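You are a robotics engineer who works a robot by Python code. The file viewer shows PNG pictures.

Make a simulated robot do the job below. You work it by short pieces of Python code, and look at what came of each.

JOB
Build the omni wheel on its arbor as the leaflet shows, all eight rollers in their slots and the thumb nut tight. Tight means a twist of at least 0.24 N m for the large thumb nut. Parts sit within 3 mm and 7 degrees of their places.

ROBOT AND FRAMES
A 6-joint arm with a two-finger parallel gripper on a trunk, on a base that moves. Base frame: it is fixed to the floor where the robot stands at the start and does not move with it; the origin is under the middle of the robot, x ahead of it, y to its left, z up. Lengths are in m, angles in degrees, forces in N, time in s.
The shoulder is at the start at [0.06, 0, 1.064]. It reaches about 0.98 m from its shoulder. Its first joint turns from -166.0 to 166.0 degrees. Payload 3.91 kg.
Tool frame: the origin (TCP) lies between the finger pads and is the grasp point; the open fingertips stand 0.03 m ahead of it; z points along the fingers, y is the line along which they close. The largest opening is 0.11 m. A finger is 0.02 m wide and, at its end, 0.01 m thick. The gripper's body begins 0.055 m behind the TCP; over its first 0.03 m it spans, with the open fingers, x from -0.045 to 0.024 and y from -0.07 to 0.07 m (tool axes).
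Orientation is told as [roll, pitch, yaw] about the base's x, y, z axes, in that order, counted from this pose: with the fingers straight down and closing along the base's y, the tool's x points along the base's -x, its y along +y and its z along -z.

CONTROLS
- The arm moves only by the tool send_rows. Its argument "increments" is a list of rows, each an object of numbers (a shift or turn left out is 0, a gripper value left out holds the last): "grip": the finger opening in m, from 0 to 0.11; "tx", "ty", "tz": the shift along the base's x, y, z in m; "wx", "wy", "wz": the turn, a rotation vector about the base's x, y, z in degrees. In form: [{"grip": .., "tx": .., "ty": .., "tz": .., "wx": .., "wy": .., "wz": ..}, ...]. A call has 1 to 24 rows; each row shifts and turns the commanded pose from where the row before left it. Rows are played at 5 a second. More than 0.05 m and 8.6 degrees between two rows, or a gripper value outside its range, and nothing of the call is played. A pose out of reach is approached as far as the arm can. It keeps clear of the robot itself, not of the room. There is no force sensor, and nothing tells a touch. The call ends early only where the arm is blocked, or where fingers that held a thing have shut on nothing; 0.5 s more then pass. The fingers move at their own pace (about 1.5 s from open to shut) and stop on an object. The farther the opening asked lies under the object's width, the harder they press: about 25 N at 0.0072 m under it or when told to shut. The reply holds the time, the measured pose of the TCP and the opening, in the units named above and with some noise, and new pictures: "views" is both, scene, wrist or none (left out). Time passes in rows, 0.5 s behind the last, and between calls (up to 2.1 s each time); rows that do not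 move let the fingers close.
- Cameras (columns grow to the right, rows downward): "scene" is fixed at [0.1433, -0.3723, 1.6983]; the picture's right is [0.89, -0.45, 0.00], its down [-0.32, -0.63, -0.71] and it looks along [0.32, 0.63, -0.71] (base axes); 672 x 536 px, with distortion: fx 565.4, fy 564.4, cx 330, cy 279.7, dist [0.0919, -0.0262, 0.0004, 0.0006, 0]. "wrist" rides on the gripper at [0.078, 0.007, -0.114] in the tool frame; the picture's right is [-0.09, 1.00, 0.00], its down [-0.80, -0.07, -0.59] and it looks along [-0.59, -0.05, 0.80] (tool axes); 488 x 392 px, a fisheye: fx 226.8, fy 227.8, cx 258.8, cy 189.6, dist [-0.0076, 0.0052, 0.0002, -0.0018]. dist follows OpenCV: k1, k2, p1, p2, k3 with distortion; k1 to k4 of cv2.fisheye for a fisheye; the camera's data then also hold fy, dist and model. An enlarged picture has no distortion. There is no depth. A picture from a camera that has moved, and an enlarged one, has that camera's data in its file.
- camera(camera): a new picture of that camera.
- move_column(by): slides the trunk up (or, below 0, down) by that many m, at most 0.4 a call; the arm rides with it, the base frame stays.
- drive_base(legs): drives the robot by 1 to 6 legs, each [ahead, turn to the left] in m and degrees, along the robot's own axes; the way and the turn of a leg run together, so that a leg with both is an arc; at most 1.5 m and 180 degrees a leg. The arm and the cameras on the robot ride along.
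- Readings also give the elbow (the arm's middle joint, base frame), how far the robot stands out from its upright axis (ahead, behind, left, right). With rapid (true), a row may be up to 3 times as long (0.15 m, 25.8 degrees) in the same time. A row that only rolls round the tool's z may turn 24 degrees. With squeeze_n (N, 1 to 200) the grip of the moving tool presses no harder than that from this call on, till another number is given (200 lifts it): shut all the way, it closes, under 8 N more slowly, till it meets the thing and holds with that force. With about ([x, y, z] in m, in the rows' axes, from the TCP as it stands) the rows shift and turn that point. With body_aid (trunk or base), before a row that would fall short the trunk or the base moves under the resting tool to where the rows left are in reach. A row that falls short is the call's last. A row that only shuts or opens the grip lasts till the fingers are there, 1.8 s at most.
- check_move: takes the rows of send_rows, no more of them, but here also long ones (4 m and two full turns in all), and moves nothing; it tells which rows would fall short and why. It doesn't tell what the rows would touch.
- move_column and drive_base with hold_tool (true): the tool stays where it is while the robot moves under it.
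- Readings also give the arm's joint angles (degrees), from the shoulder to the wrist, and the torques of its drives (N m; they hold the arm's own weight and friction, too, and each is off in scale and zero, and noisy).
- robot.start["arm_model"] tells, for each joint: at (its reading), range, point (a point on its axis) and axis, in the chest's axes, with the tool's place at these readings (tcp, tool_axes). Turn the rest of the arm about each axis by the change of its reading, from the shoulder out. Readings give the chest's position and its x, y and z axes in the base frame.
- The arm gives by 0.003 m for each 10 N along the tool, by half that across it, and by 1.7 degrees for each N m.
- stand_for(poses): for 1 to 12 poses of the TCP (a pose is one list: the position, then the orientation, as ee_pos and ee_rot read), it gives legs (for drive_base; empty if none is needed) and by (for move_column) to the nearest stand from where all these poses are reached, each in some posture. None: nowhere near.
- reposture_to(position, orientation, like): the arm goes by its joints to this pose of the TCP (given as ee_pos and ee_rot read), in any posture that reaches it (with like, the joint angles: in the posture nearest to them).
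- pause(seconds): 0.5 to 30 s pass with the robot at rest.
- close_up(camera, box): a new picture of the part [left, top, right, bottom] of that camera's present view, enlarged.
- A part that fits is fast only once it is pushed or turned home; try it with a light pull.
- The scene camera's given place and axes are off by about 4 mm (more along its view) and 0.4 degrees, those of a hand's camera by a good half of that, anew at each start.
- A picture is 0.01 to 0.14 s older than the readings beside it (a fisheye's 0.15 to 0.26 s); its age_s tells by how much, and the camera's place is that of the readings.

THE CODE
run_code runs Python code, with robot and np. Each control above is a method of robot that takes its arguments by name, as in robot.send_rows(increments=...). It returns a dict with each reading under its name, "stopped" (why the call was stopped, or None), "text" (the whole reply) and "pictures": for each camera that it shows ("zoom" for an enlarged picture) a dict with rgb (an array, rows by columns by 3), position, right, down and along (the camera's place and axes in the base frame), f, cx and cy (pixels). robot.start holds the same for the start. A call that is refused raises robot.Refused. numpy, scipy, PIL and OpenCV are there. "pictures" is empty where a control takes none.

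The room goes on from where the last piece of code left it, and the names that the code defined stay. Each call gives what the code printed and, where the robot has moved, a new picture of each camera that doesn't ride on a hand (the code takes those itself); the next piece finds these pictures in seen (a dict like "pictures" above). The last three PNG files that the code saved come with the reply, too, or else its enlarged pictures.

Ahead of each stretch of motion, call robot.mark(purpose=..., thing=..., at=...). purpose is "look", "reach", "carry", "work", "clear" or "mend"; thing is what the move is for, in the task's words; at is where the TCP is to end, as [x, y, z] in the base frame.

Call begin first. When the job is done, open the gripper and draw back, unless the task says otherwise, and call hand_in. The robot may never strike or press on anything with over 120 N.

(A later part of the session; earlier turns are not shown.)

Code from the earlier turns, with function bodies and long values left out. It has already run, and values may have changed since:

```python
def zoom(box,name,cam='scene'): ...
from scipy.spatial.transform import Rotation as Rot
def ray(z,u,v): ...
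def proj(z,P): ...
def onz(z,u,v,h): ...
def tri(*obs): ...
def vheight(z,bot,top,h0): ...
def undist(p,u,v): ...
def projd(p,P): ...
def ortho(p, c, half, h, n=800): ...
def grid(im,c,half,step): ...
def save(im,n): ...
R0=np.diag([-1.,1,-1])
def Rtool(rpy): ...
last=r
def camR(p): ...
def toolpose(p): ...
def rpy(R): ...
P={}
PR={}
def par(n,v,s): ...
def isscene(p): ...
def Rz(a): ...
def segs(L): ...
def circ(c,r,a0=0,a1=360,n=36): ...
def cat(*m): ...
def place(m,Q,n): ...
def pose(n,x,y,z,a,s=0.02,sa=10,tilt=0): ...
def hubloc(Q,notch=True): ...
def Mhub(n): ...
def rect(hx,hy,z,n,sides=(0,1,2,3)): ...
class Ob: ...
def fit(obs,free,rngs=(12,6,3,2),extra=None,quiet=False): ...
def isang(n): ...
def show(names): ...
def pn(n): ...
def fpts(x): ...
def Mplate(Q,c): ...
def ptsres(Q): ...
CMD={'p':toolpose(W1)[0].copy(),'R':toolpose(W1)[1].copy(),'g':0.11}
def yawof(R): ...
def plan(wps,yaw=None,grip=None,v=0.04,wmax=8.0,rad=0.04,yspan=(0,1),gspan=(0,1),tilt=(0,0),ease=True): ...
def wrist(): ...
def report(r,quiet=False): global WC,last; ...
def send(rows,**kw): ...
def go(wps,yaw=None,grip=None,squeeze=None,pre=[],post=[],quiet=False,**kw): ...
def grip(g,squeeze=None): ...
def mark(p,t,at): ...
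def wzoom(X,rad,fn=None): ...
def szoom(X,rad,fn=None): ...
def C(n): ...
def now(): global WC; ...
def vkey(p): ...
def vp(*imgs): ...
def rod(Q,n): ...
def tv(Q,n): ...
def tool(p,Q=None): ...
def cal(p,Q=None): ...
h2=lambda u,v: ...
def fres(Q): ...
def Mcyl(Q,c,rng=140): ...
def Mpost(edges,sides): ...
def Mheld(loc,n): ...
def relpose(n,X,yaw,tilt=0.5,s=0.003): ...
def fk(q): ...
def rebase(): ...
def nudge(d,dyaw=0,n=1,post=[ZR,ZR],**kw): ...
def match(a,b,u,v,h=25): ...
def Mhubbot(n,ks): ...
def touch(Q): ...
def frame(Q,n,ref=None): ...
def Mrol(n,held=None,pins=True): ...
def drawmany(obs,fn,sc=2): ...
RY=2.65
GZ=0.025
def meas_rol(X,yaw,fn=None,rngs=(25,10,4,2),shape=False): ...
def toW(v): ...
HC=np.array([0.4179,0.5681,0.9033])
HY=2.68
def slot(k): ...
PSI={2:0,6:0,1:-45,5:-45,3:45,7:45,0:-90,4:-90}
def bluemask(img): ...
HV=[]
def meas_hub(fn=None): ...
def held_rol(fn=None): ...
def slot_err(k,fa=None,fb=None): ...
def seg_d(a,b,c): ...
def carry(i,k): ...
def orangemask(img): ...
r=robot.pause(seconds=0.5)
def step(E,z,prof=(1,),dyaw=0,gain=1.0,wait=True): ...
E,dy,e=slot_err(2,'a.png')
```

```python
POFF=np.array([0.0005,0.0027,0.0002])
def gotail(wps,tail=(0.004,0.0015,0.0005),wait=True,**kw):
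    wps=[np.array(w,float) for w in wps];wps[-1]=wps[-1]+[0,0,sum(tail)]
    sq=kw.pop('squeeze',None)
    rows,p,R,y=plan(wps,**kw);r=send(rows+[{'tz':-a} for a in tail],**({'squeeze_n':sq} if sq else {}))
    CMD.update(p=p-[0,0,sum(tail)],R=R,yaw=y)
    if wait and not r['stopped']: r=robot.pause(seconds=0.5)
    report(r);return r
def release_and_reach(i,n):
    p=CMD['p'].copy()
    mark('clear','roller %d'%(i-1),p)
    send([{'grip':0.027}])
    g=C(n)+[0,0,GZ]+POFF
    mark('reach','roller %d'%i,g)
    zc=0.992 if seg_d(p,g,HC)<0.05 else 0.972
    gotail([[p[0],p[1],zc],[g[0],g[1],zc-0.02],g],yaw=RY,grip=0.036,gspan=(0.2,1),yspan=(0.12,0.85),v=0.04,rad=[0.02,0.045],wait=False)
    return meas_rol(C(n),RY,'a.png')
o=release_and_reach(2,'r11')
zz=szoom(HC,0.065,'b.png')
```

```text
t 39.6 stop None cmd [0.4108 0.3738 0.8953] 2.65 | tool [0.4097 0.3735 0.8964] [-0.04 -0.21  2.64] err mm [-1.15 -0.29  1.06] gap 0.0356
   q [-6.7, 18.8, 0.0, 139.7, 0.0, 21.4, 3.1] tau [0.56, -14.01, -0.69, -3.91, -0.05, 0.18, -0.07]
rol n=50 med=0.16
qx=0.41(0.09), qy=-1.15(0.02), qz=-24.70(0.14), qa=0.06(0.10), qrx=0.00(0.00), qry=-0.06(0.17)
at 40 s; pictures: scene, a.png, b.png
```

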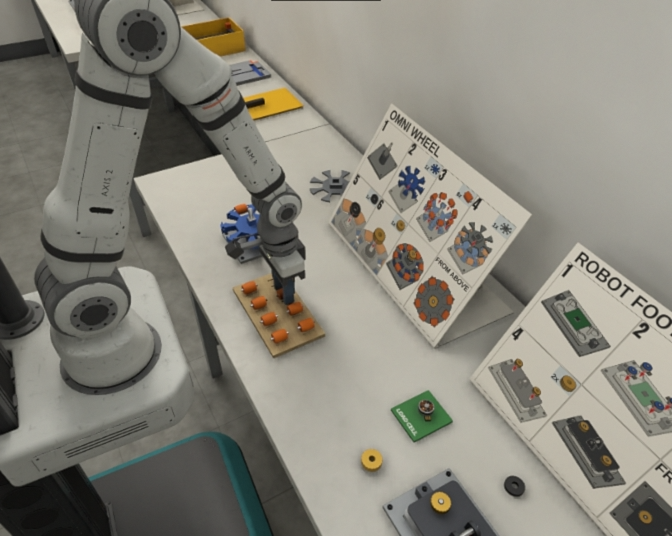

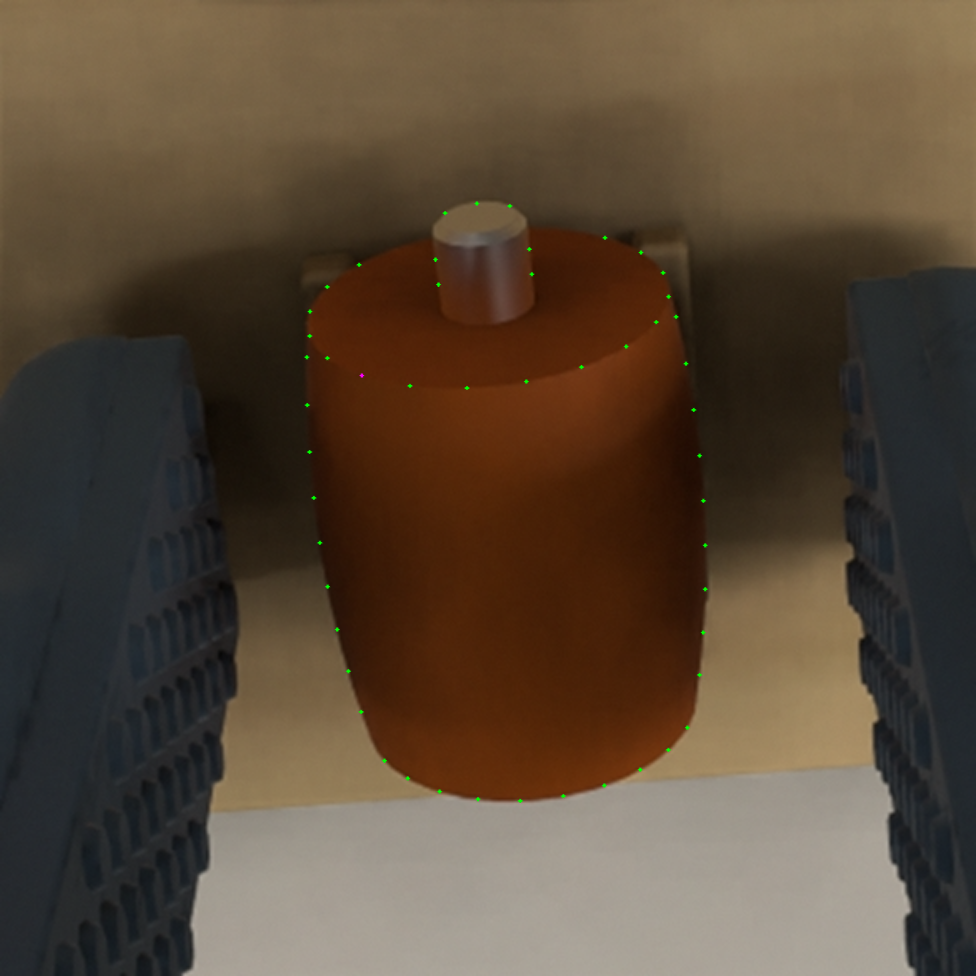

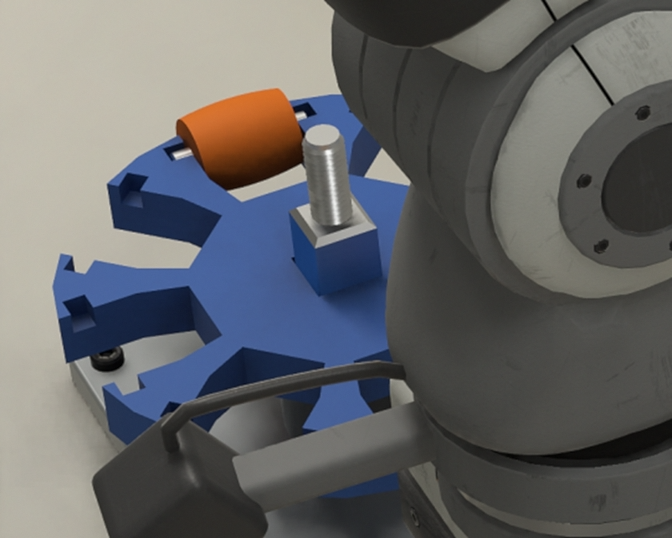

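```python
POFF=np.array([0.0009,0.0016,0.0004]);OFF=np.array([0.0011,0.0017,-0.0003])
def pick(n):
    d=toW([P['qx'],P['qy'],0])
    if np.linalg.norm(d)>0.0008: nudge(d,post=[{'grip':0.0}])
    else: grip(0.0)
    assert 0.018<last['finger_gap']<0.023
    P['qx']=P['qy']=0;t,R=tool(WC)
    meas_rol(t+R@R0@C('q'),yawof(R))
def carry(i,k):
    p=CMD['p'].copy();yaw=HY+PSI[k]-0.1
    s=slot(k)-Rz(np.radians(yaw))@C('q')+OFF
    mark('carry','roller %d into its slot'%i,s+[0,0,-0.003])
    h=s+[0,0,0.0135];zc=0.997 if seg_d(p,h,HC)<0.045 else 0.972
    gotail([[p[0],p[1],max(0.962,zc-0.015)],[h[0],h[1],zc],h],yaw=yaw,v=0.04,rad=[0.045,0.022],yspan=(0.1,0.97))
pick('r11');carry(2,1)
E,dy,e=slot_err(1,'a.png','b.png')
```

```text
t 40.5 stop None cmd [0.4113 0.3727 0.8953] 2.65 | tool [0.4098 0.3713 0.896 ] [-0.04 -0.24  2.71] err mm [-1.45 -1.36  0.7 ] gap 0.0204
   q [-6.4, 18.7, 0.0, 139.9, 0.0, 21.3, 2.7] tau [1.09, -12.82, -0.71, -4.41, -0.09, 0.1, -0.16]
rol n=47 med=0.16
qx=1.25(0.09), qy=0.03(0.02), qz=-23.76(0.15), qa=0.13(0.10), qrx=0.00(0.00), qry=0.06(0.16)
t 44.1 stop None cmd [0.4585 0.6151 0.9403] -42.42 | tool [0.4575 0.6127 0.9402] [  0.14  -0.27 -42.24] err mm [-1.   -2.32 -0.01] gap 0.0204
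   q [-36.6, 25.4, 0.0, 115.5, -0.1, 38.9, 77.9] tau [0.82, -18.11, -0.69, -6.26, 0.02, 0.11, -0.13]
rol n=44 med=0.21
qx=1.50(0.09), qy=-0.01(0.02), qz=-24.05(0.15), qa=0.12(0.11), qrx=-0.00(0.00), qry=-0.10(0.16)
   hub n=172 med=0.11 vision-reading (world mm) [-0.16 -0.76 -0.35]
   SLOT 1 radial -1.06 tang -1.48 z 12.64 mm, yaw 0.01 tilt -0.24
at 44 s; pictures: scene, a.png, b.png
```

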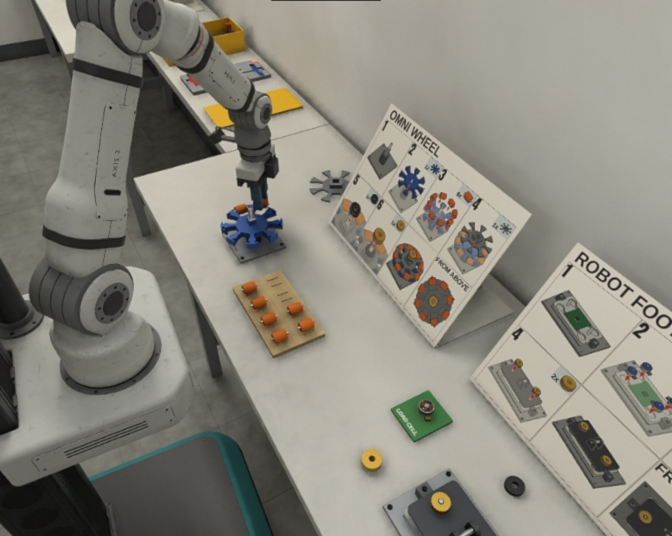

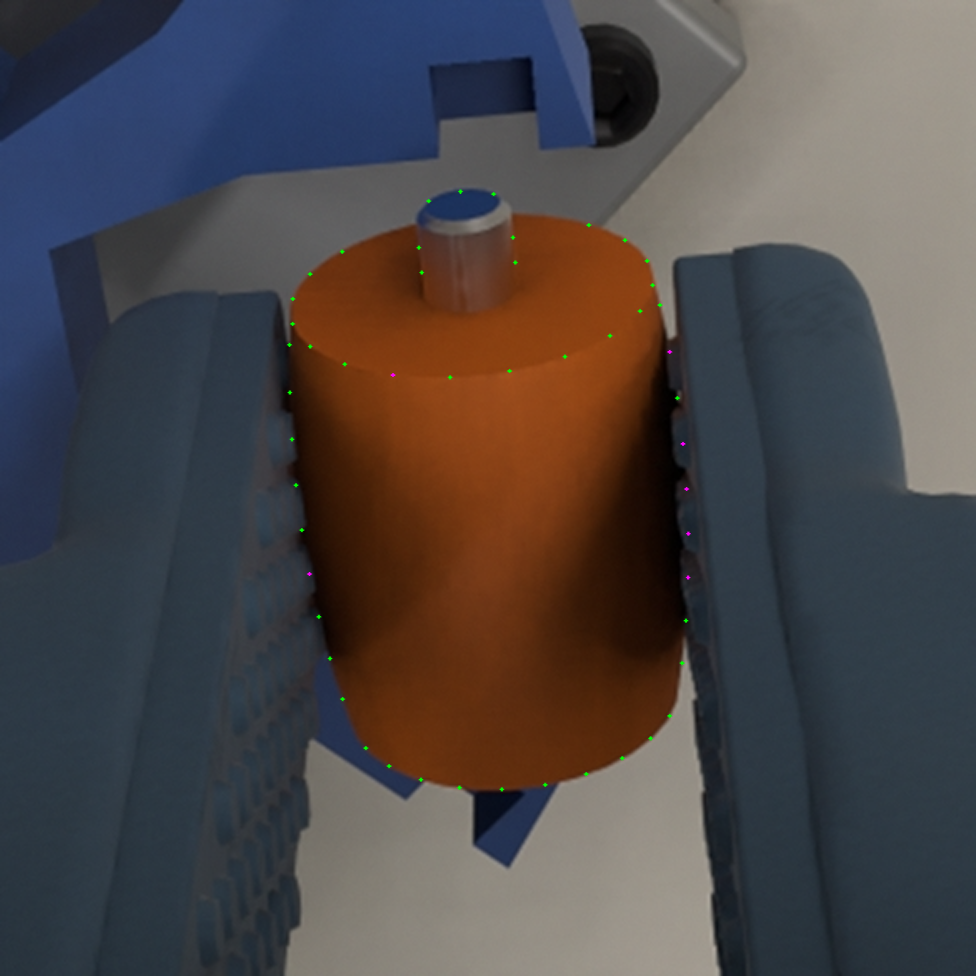

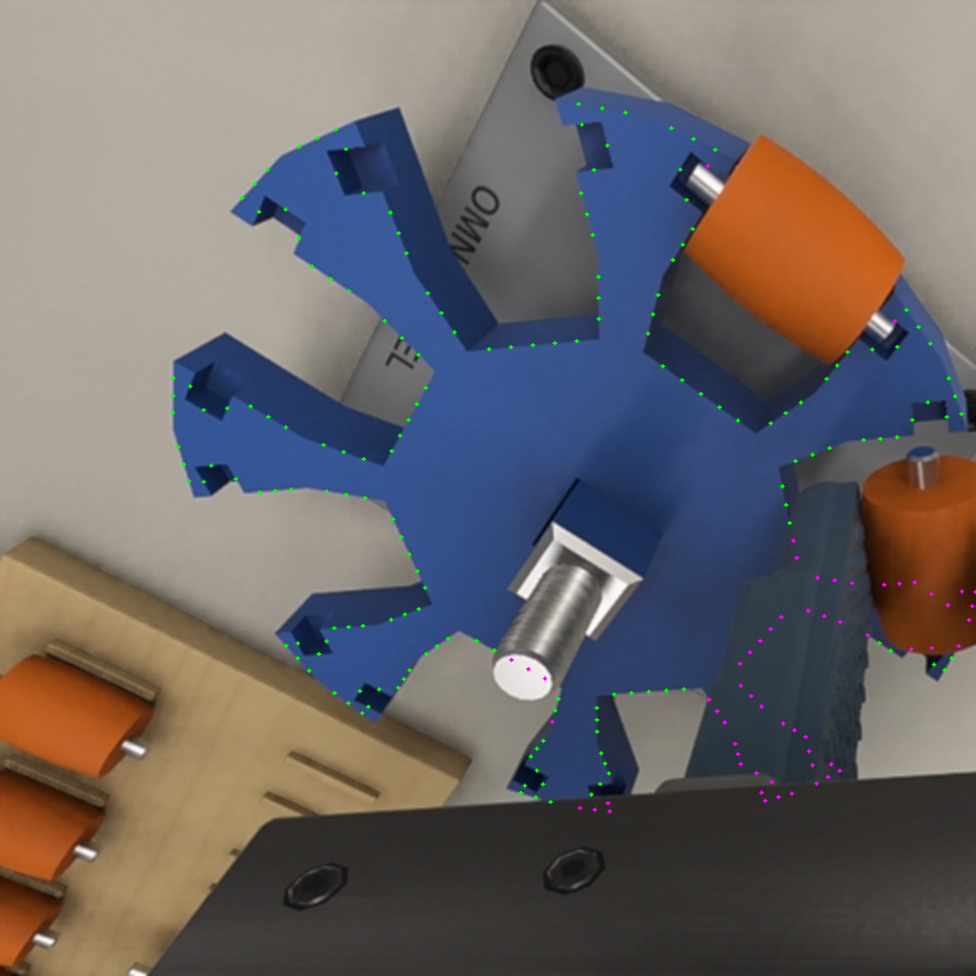

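```python
def bias(): return toW([np.clip(0.25*P['qx'],-0.00035,0.00035),0,0])
def okay(k,E):
    e=Rz(np.radians(HY+45*k)).T@(E-bias());return abs(e[0])<0.0007 and abs(e[1])<0.0006
def insert(k,E):
    for it in range(3):
        if okay(k,E): break
        step(E-bias(),min(E[2],0.0112),prof=(1,1));E,dy,e=slot_err(k)
    if not okay(k,E): print('NOT ALIGNED');return E
    step(E-bias(),-0.0027,prof=(1.5,4,4,2,0.8))
    q=[P[n] for n in pn('q')]
    E,dy,e=slot_err(k,'a.png');szoom(slot(k),0.035,'b.png')
    return E
E=insert(1,E)
```

```text
t 45.1 stop None cmd [0.4584 0.6166 0.9388] -42.42 | tool [0.4566 0.6137 0.9402] [  0.18  -0.2  -42.21] err mm [-1.79 -2.89  1.34] gap 0.0204
   q [-36.8, 25.6, 0.0, 115.4, -0.1, 38.9, 78.1] tau [0.98, -17.77, -0.62, -6.38, -0.07, 0.11, -0.14]
rol n=45 med=0.20
qx=1.52(0.09), qy=-0.01(0.02), qz=-24.08(0.15), qa=0.08(0.11), qrx=0.00(0.00), qry=-0.12(0.16)
   hub n=172 med=0.12 vision-reading (world mm) [ 0.44 -0.28 -0.64]
   SLOT 1 radial -0.17 tang -0.29 z 12.19 mm, yaw -0.02 tilt -0.22
t 47.1 stop None cmd [0.4586 0.6167 0.9239] -42.42 | tool [0.4578 0.6132 0.9245] [  0.08  -0.16 -42.16] err mm [-0.79 -3.52  0.59] gap 0.0204
   q [-36.7, 27.2, 0.0, 115.7, -0.1, 36.9, 78.1] tau [0.87, -18.28, -0.59, -6.24, 0.0, 0.1, -0.16]
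rol n=42 med=0.21
qx=1.55(0.12), qy=-0.02(0.02), qz=-24.10(0.18), qa=0.03(0.10), qrx=0.00(0.00), qry=-0.25(0.19)
   hub n=165 med=0.14 vision-reading (world mm) [-0.18  0.18 -0.39]
   SLOT 1 radial 0.10 tang -0.78 z -3.08 mm, yaw -0.07 tilt -0.34
at 47 s; pictures: scene, a.png, b.png
```

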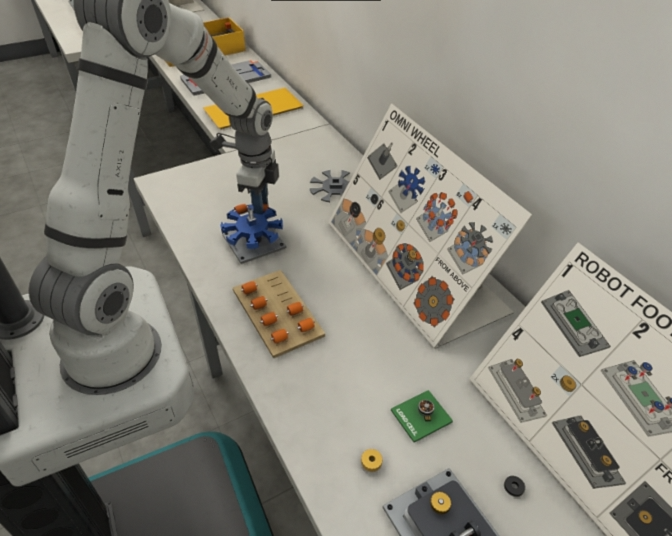

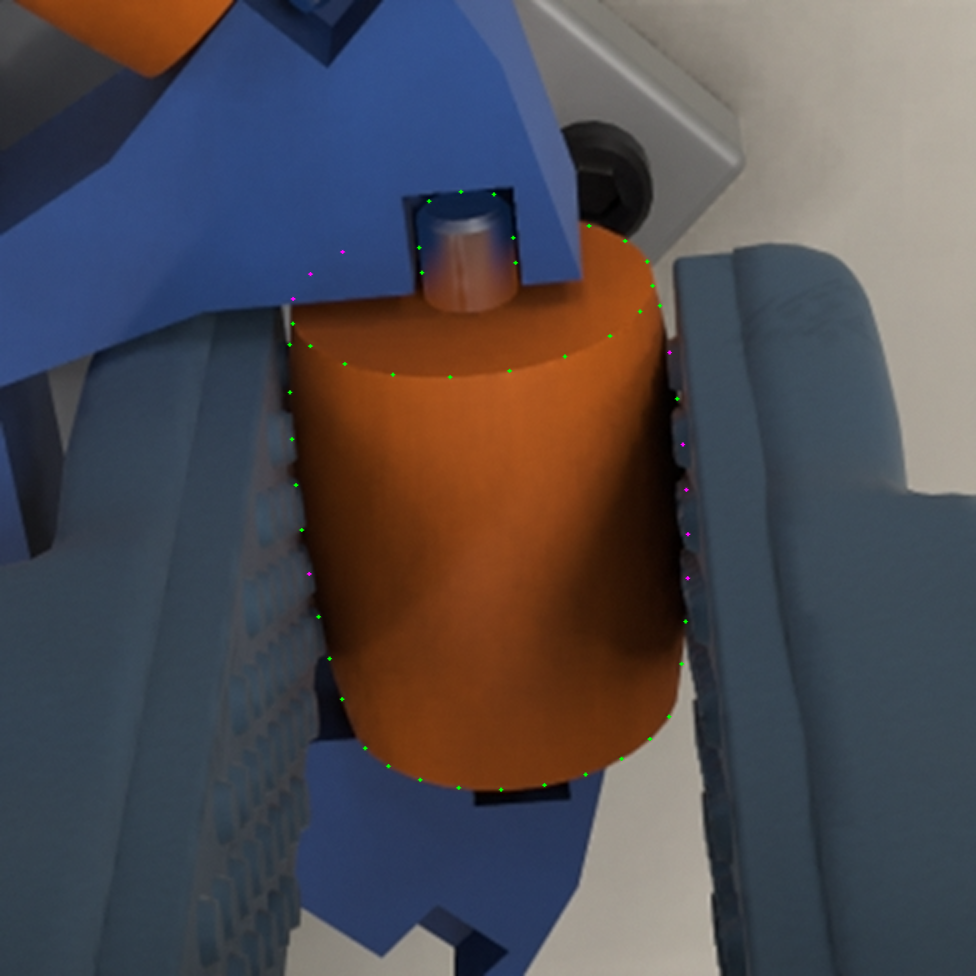

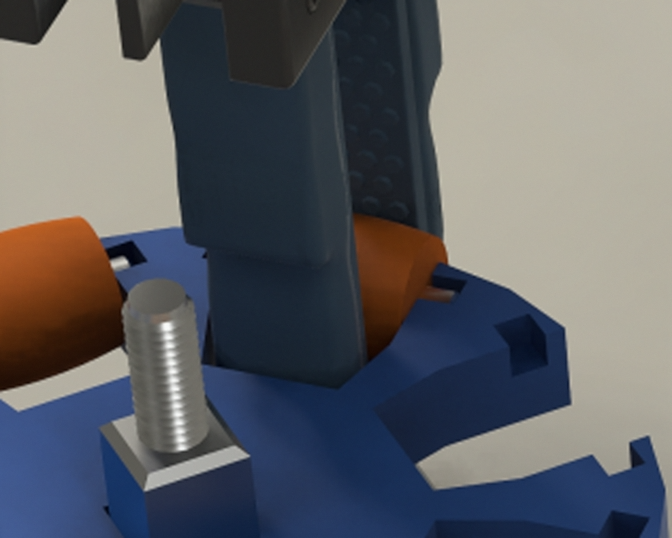

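```python
POFF=np.array([0.0016,0.002,0.0007]);OFF=np.array([0.0012,0.0024,-0.0002])
def release_and_reach(i,n):
    p=CMD['p'].copy()
    mark('clear','roller %d'%(i-1),p)
    send([{'grip':0.026}])
    g=C(n)+[0,0,GZ]+POFF
    mark('reach','roller %d'%i,g)
    zc=0.992 if seg_d(p,g,HC)<0.05 else 0.972
    gotail([[p[0],p[1],zc],[g[0],g[1],zc-0.02],g],yaw=RY,grip=0.036,gspan=(0.2,1),yspan=(0.12,0.85),v=0.04,rad=[0.02,0.045])
    o=meas_rol(C(n),RY,'c.png');print('   offset cmd-true',((CMD['p']-(C(n)-toW(C('q'))))*1e3).round(2))
    assert np.median(np.abs(o.res(P)))<0.5 and abs(P['qx'])<0.004 and abs(P['qy'])<0.004
def pick(n):
    d=toW([P['qx'],P['qy'],0])
    if abs(P['qx'])>0.0008 or abs(P['qy'])>0.001: nudge(d,post=[{'grip':0.0}])
    else: grip(0.0)
    assert 0.018<last['finger_gap']<0.023
    P['qx']=P['qy']=0;t,R=tool(WC)
    meas_rol(t+R@R0@C('q'),yawof(R))
release_and_reach(3,'r12');szoom(HC,0.065,'c.png')
pick('r12');carry(3,3)
E,dy,e=slot_err(3,'a.png','b.png')
```

```text
t 52.0 stop None cmd [0.4142 0.3251 0.8958] 2.65 | tool [0.4133 0.3235 0.8958] [-0.02 -0.17  2.74] err mm [-0.9  -1.58  0.02] gap 0.0353
   q [1.7, 18.8, 0.0, 139.4, 0.0, 21.7, -5.4] tau [0.98, -13.89, -0.76, -4.48, 0.01, 0.13, -0.12]
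rol n=50 med=0.12
qx=-0.96(0.09), qy=0.92(0.02), qz=-24.67(0.14), qa=0.02(0.09), qrx=-0.00(0.00), qry=-0.06(0.16)
   offset cmd-true [0.6  2.88 1.03]
t 52.8 stop None cmd [0.4132 0.326  0.8958] 2.65 | tool [0.4122 0.3257 0.8967] [-0.1  -0.21  2.77] err mm [-1.   -0.28  0.89] gap 0.0205
   q [1.4, 18.7, 0.0, 139.6, -0.2, 21.6, -5.0] tau [0.17, -13.75, -0.67, -4.17, 0.03, 0.17, -0.1]
rol n=46 med=0.19
qx=0.30(0.09), qy=0.03(0.02), qz=-24.69(0.15), qa=0.10(0.10), qrx=-0.00(0.00), qry=0.01(0.18)
t 56.5 stop None cmd [0.3745 0.6107 0.9413] 47.58 | tool [0.3721 0.6087 0.9426] [ 0.1  -0.27 47.69] err mm [-2.38 -2.03  1.26] gap 0.0205
   q [-43.1, 18.3, 0.0, 127.6, 0.2, 34.0, -5.8] tau [0.78, -14.29, -0.45, -5.91, -0.02, 0.13, -0.14]
rol n=42 med=0.22
qx=0.46(0.09), qy=0.01(0.02), qz=-24.89(0.15), qa=0.11(0.11), qrx=0.00(0.00), qry=-0.07(0.17)
   hub n=173 med=0.11 vision-reading (world mm) [ 0.05 -0.05 -1.09]
   SLOT 3 radial 1.07 tang -0.29 z 13.34 mm, yaw -0.37 tilt -0.25
at 57 s; pictures: scene, c.png, a.png, b.png
```

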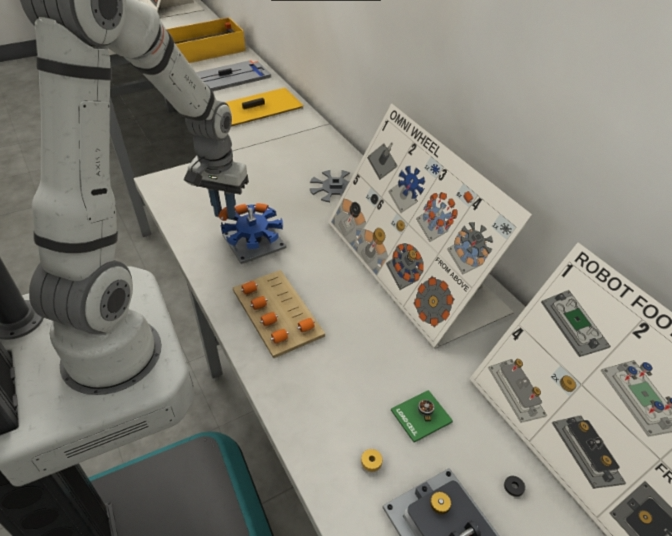

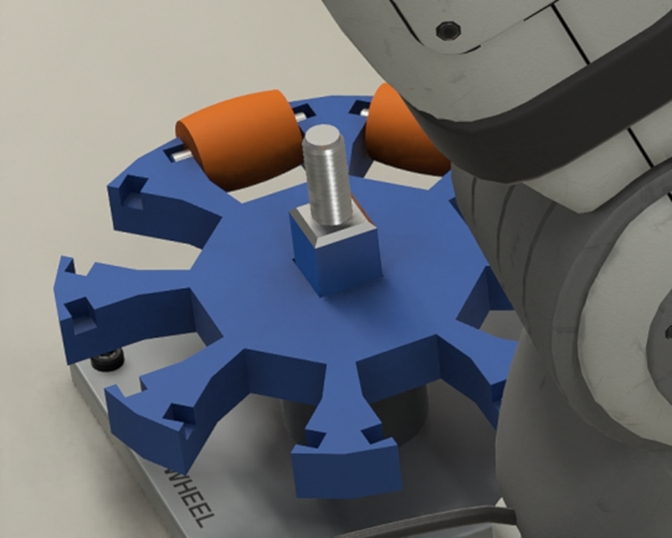

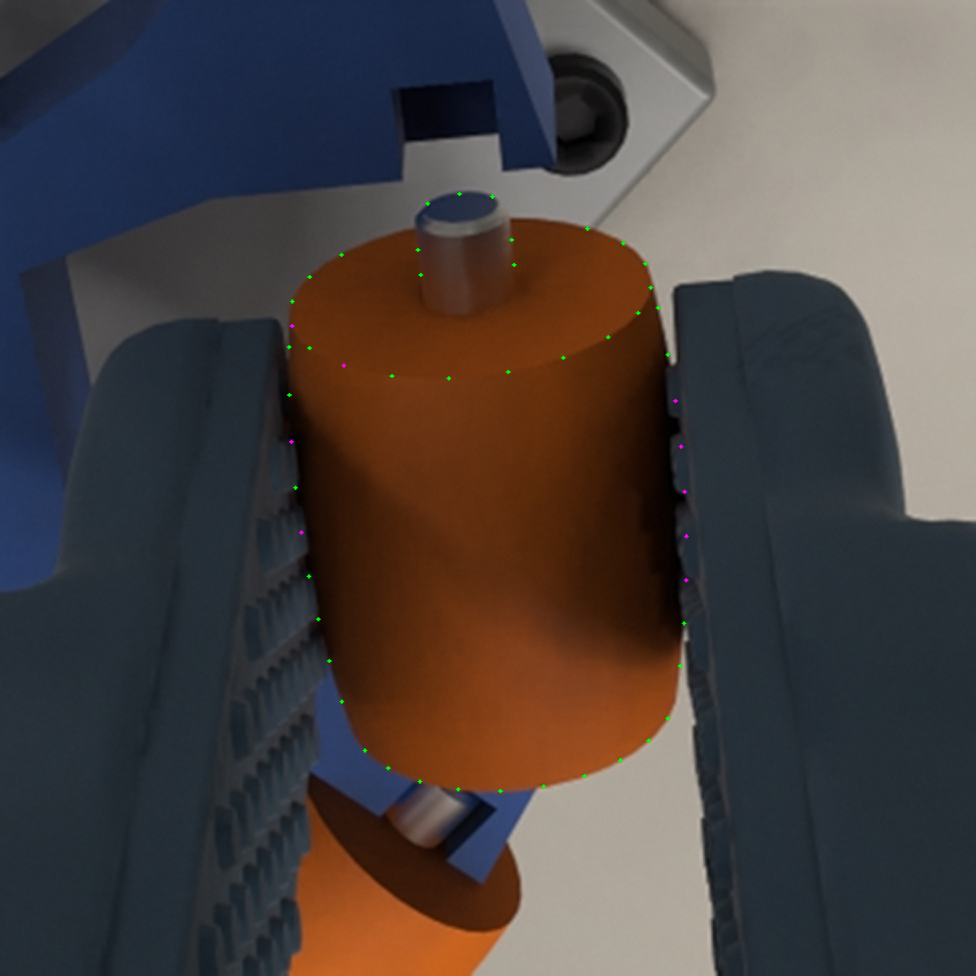

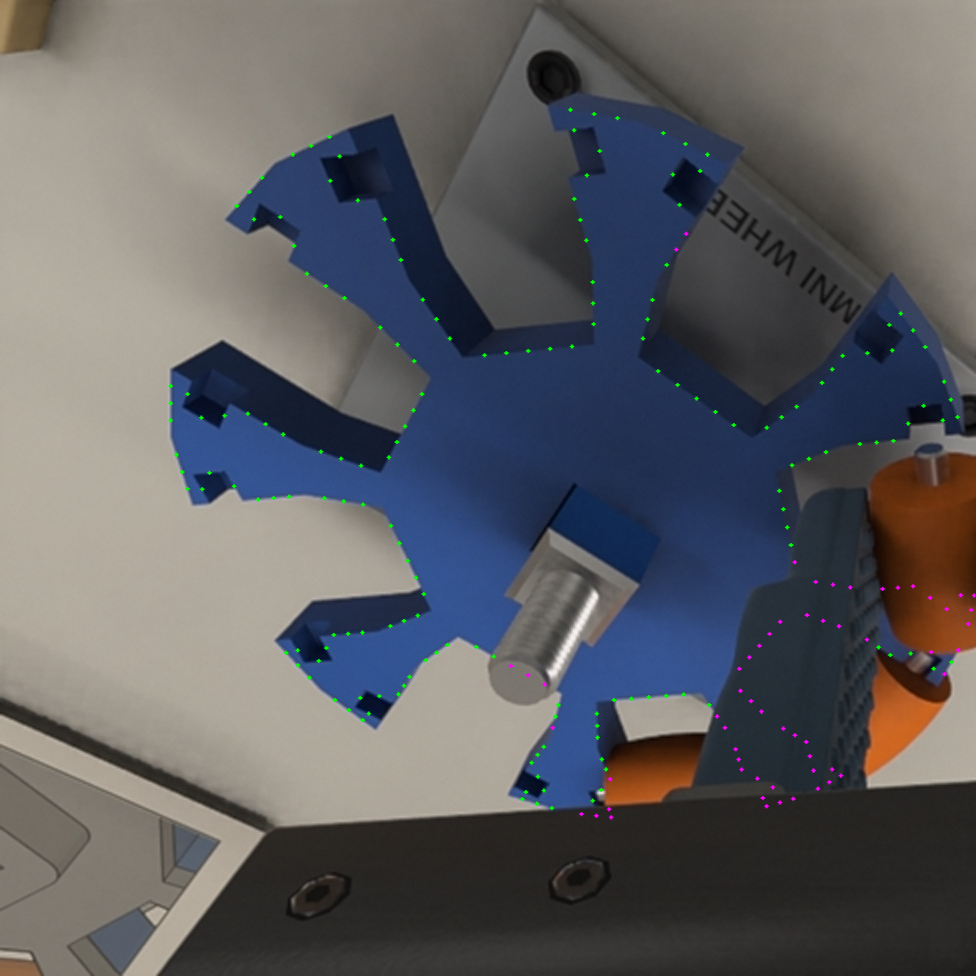

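```python
def okay(k,E):
    e=Rz(np.radians(HY+45*k)).T@(E-bias());return abs(e[0])<0.0013 and abs(e[1])<0.0007
E=insert(3,E)
```

```text
t 58.5 stop None cmd [0.3752 0.6099 0.9253] 47.58 | tool [0.3735 0.6098 0.9259] [ 0.04 -0.17 47.6 ] err mm [-1.63 -0.09  0.67] gap 0.0205
   q [-43.0, 20.4, 0.0, 127.9, 0.2, 31.6, -5.9] tau [0.91, -15.19, -0.59, -5.5, 0.04, 0.06, -0.19]
rol n=42 med=0.22
qx=0.47(0.11), qy=-0.01(0.02), qz=-24.86(0.18), qa=-0.12(0.11), qrx=-0.00(0.00), qry=-0.27(0.19)
   hub n=168 med=0.12 vision-reading (world mm) [ 0.56 -0.82 -0.93]
   SLOT 3 radial -0.17 tang -0.93 z -2.98 mm, yaw 0.11 tilt -0.44
at 59 s; pictures: scene, a.png, b.png
```

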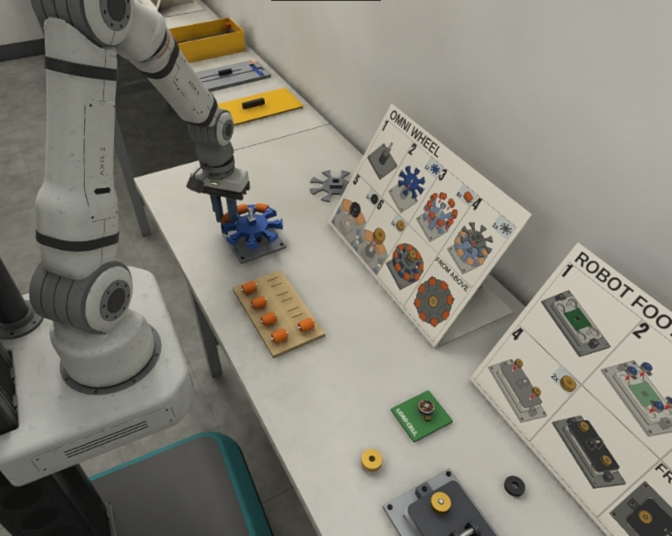

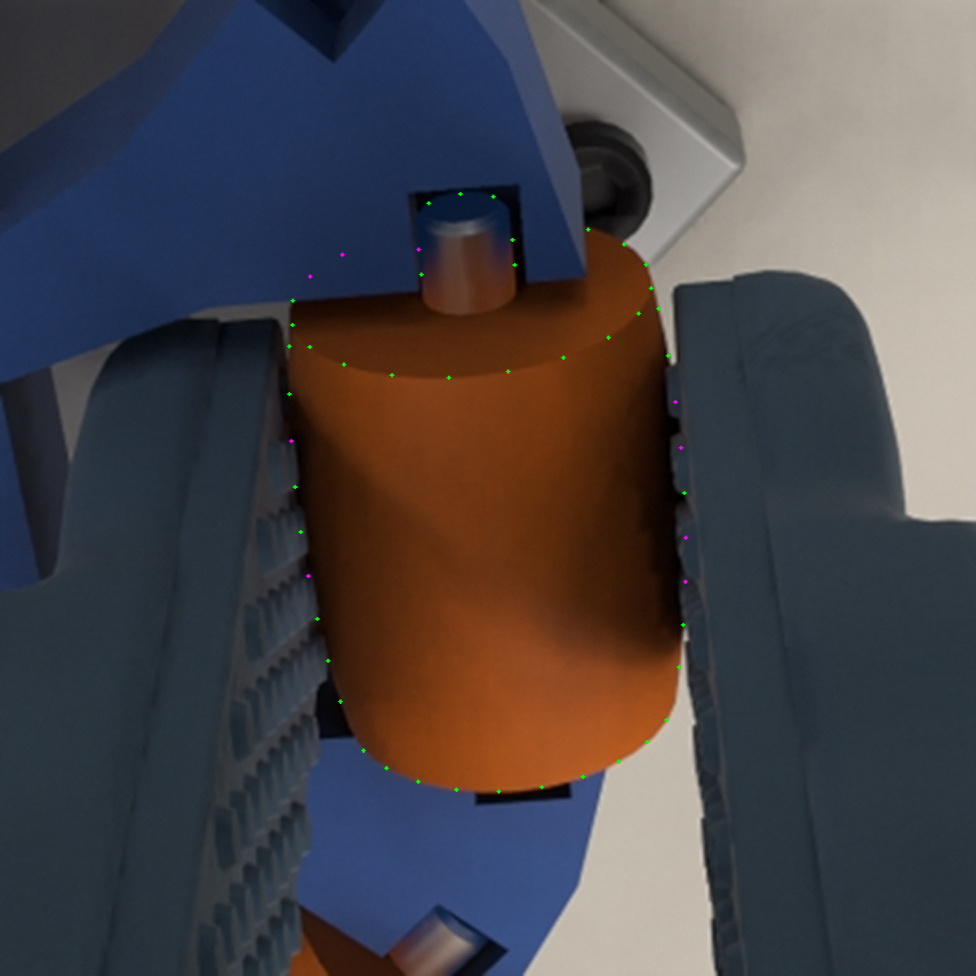

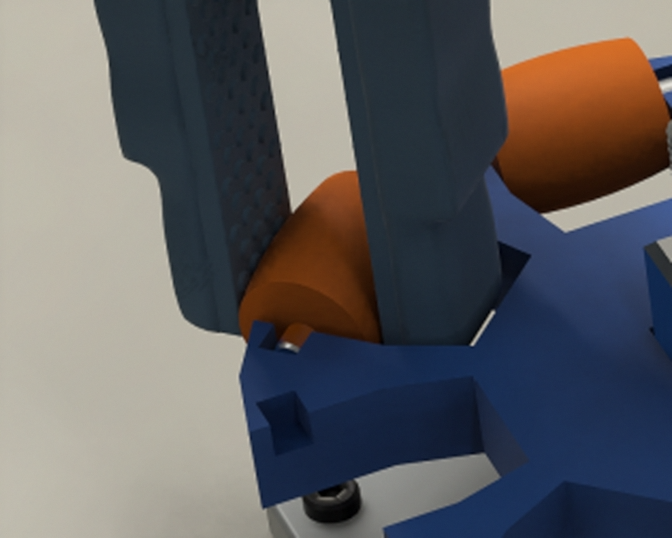

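```python
POFF=np.array([0.0012,0.0026,0.0007]);OFF=np.array([0.0013,0.0021,-0.0002])
release_and_reach(4,'r13');szoom(HC,0.065,'c.png')
pick('r13');carry(4,0)
E,dy,e=slot_err(0,'a.png','b.png')
```

```text
t 63.5 stop None cmd [0.416  0.2776 0.8958] 2.65 | tool [0.4144 0.2781 0.8955] [ 0.1  -0.07  2.64] err mm [-1.66  0.47 -0.3 ] gap 0.0352
   q [9.4, 19.5, 0.0, 138.2, 0.2, 22.3, -13.3] tau [0.9, -14.28, -0.55, -4.15, 0.03, 0.14, -0.15]
rol n=50 med=0.13
qx=-0.08(0.09), qy=-1.35(0.02), qz=-24.58(0.14), qa=0.04(0.10), qrx=-0.00(0.00), qry=-0.12(0.17)
   offset cmd-true [1.18 1.25 1.12]
t 64.4 stop None cmd [0.416  0.2763 0.8958] 2.65 | tool [0.4146 0.2767 0.8971] [ 0.09 -0.16  2.68] err mm [-1.46  0.46  1.32] gap 0.0207
   q [9.6, 19.3, 0.0, 138.1, 0.3, 22.5, -13.6] tau [0.99, -13.83, -0.6, -3.94, -0.05, 0.18, -0.1]
rol n=44 med=0.18
qx=-0.11(0.09), qy=0.02(0.02), qz=-25.41(0.15), qa=0.61(0.10), qrx=-0.00(0.00), qry=0.07(0.17)
t 68.7 stop None cmd [0.4792 0.5729 0.942 ] -87.42 | tool [0.4762 0.5729 0.9413] [ -0.01   0.   -87.07] err mm [-3.03  0.05 -0.71] gap 0.0207
   q [-31.1, 24.8, 0.0, 116.4, 0.0, 38.7, 117.2] tau [0.65, -17.64, -0.57, -6.56, -0.02, 0.09, -0.13]
rol n=42 med=0.24
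qx=0.05(0.09), qy=0.02(0.02), qz=-25.47(0.15), qa=0.63(0.11), qrx=0.00(0.00), qry=-0.09(0.16)
   hub n=171 med=0.11 vision-reading (world mm) [ 0.6  -1.11 -0.26]
   SLOT 0 radial -1.11 tang 1.06 z 12.33 mm, yaw 1.02 tilt -0.03
at 69 s; pictures: scene, c.png, a.png, b.png
```

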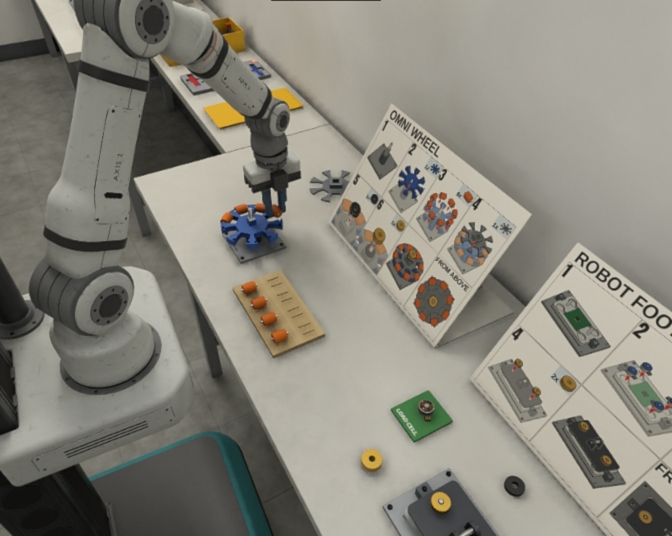

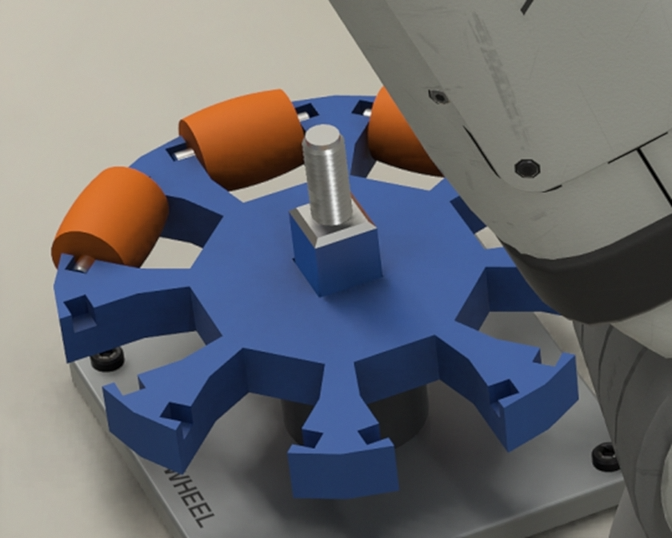

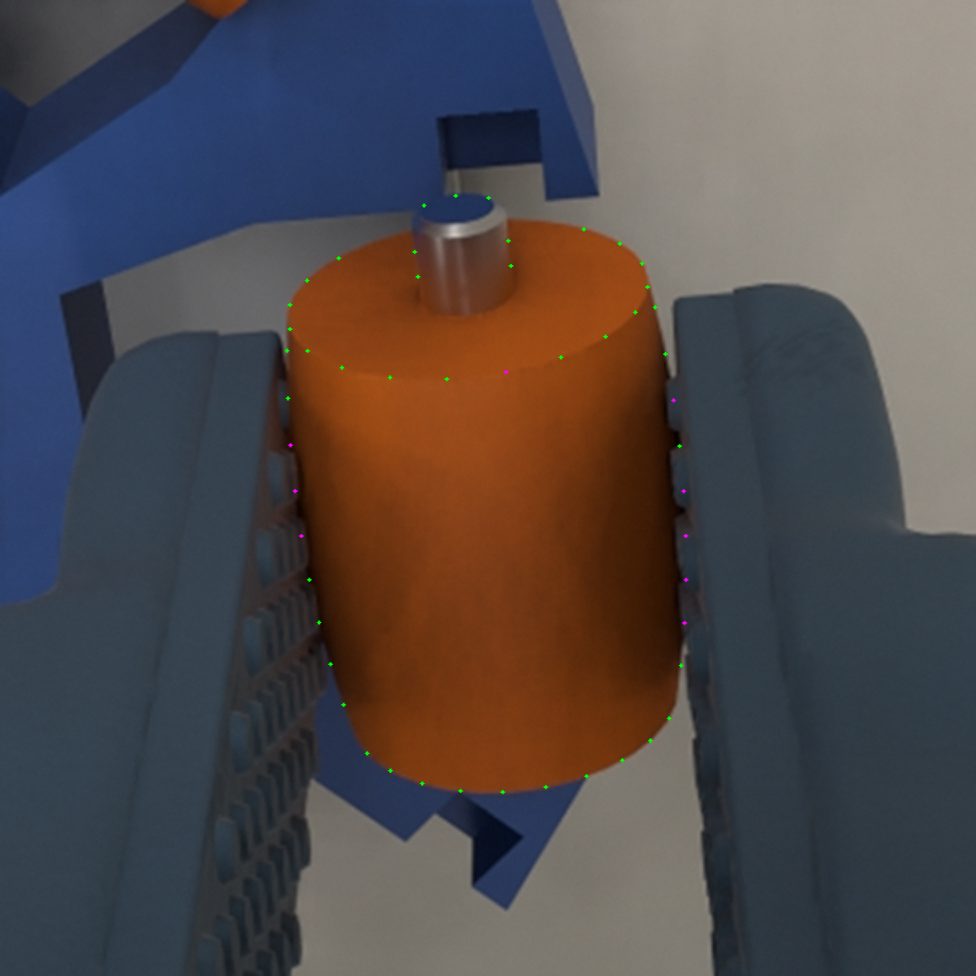

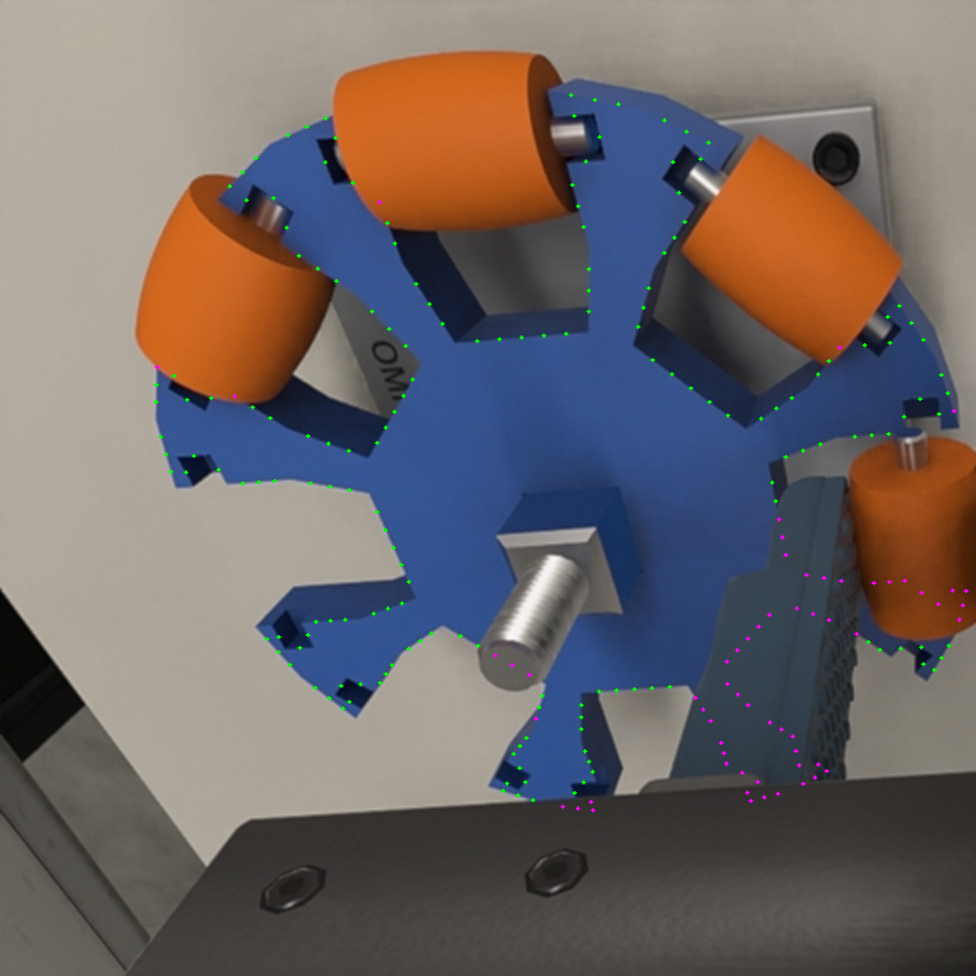

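```python
def insert(k,E,dy):
    for it in range(3):
        if okay(k,E): break
        step(E-bias(),min(E[2],0.0112),prof=(1,1),dyaw=-dy if abs(dy)>0.5 else 0);E,dy,e=slot_err(k)
    if not okay(k,E): print('NOT ALIGNED');return E
    step(E-bias(),-0.0027,prof=(1.5,4,4,2,0.8),dyaw=-dy if abs(dy)>0.5 else 0)
    E,dy,e=slot_err(k,'a.png');szoom(slot(k),0.035,'b.png')
    return E
E=insert(0,E,dy)
```

```text
t 69.8 stop None cmd [0.4804 0.5719 0.9409] -88.44 | tool [0.4778 0.5709 0.9403] [ -0.03   0.02 -88.27] err mm [-2.56 -1.01 -0.6 ] gap 0.0207
   q [-30.9, 25.0, 0.0, 116.4, 0.0, 38.6, 118.3] tau [0.7, -17.93, -0.67, -6.57, -0.02, 0.08, -0.14]
rol n=42 med=0.20
qx=0.05(0.09), qy=0.01(0.02), qz=-25.48(0.15), qa=0.65(0.11), qrx=-0.00(0.00), qry=0.03(0.17)
   hub n=168 med=0.13 vision-reading (world mm) [ 0.02 -0.39 -0.8 ]
   SLOT 0 radial -0.14 tang -0.39 z 10.78 mm, yaw -0.22 tilt 0.08
t 71.6 stop None cmd [0.4805 0.5723 0.9274] -88.44 | tool [0.4775 0.5707 0.9276] [  0.03  -0.01 -88.44] err mm [-3.02 -1.54  0.21] gap 0.0207
   q [-30.8, 26.4, 0.0, 116.5, 0.0, 37.0, 118.1] tau [0.98, -17.84, -0.77, -6.03, -0.02, 0.02, -0.17]
rol n=40 med=0.18
qx=0.03(0.10), qy=-0.01(0.02), qz=-25.44(0.16), qa=0.53(0.11), qrx=-0.00(0.00), qry=-0.04(0.16)
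   hub n=109 med=0.48 vision-reading (world mm) [ 0.64 -1.14 -2.03]
   SLOT 0 radial 0.11 tang -2.26 z -2.94 mm, yaw -1.45 tilt -0.01
at 72 s; pictures: scene, a.png, b.png
```

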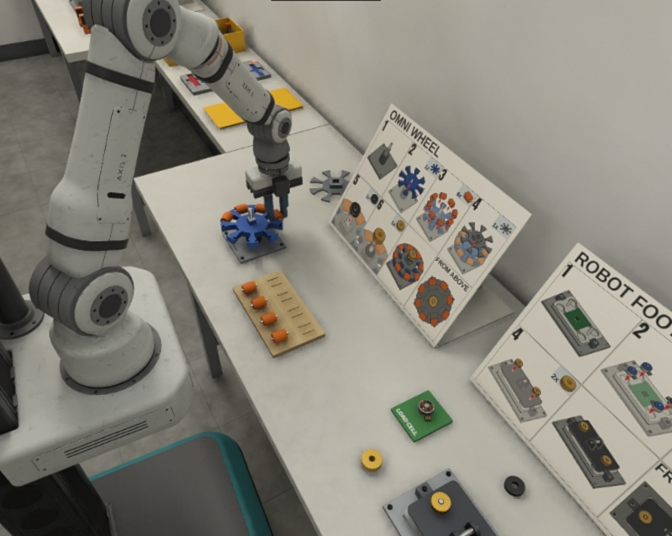

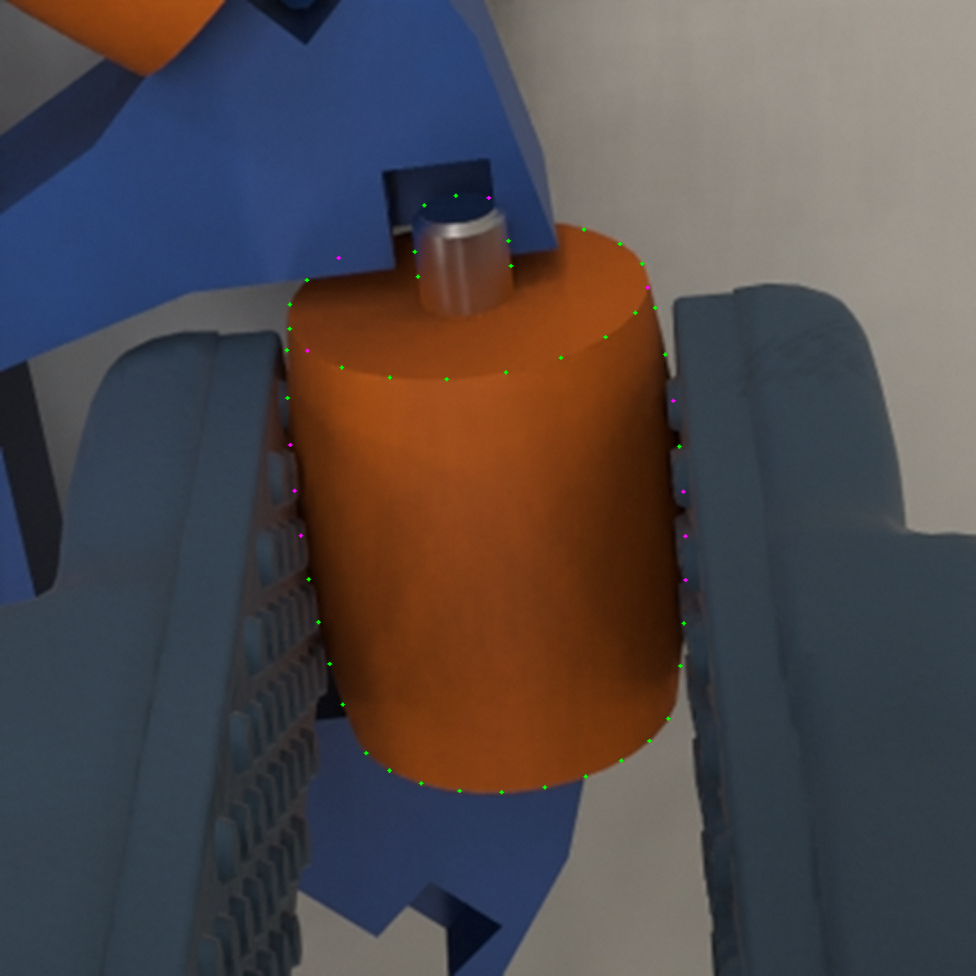

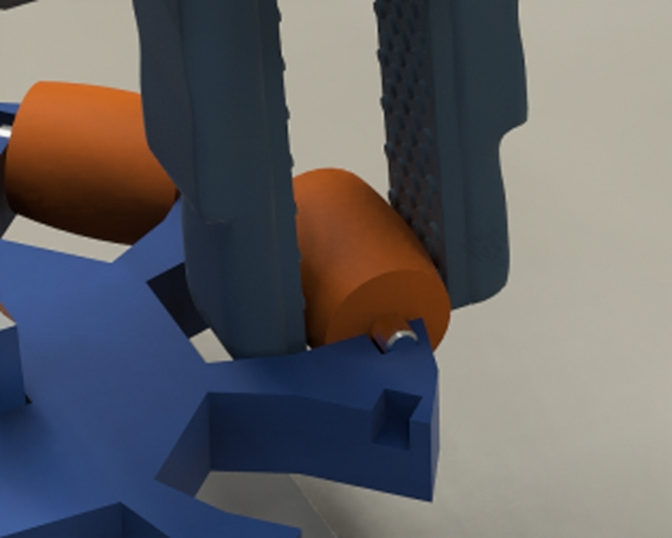

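```python
def meas_hub(fn=None,ts=0.2):
    z=wzoom(HC,0.07);t,R=tool(z);relpose('g',HC,HY,tilt=0.2,s=0.002)
    rv=Rot.from_matrix((R@R0).T@Rz(np.radians(yawof(R)))).as_rotvec()
    par('grx',rv[0],np.radians(ts));par('gry',rv[1],np.radians(ts));g0=C('g')
    o=Ob('hub',z,Mheld(hubloc,'g'),mask=bluemask(z));fit([o],pn('g'),rngs=(10,8,5,3,2),quiet=True)
    med=np.median(np.abs(o.res(P)))
    if med>0.22 and ts<1: return meas_hub(fn,3)
    print('   hub n=%d med=%.2f'%(o.ok.sum(),med),'vision-reading (world mm)',(R@R0@(g0-C('g'))*1e3).round(2),'hub tilt (world rx,ry)',np.degrees(R@R0@np.array([P['grx']-rv[0],P['gry']-rv[1],0]))[:2].round(2))
    if fn:o.draw(fn)
    HV.append(z);return o
E,dy,e=slot_err(0,None,'a.png')
zz=szoom(HC,0.065)
pose('h2',*HC,HY,s=0.0005,tilt=3);PR['h2z']=(HC[2],0.002);oh=Ob('hubAS',zz,Mhub('h2'),mask=bluemask(zz));fit([oh],pn('h2'),rngs=(14,10,6,3,2));oh.draw('b.png')
```

```text
rol n=41 med=0.19
qx=0.06(0.10), qy=-0.01(0.02), qz=-25.49(0.16), qa=0.52(0.11), qrx=0.00(0.00), qry=-0.08(0.17)
   hub n=162 med=0.11 vision-reading (world mm) [ 1.33 -0.78 -1.29] hub tilt (world rx,ry) [-0.68  2.93]
   SLOT 0 radial 0.87 tang -0.91 z 0.67 mm, yaw -0.44 tilt 0.49
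hubAS n=200 med=0.11
h2x=418.59(0.13), h2y=567.87(0.43), h2z=904.40(0.36), h2a=2.55(0.07), h2rx=-0.66(0.06), h2ry=2.84(0.08)
at 72 s; pictures: a.png, b.png
```

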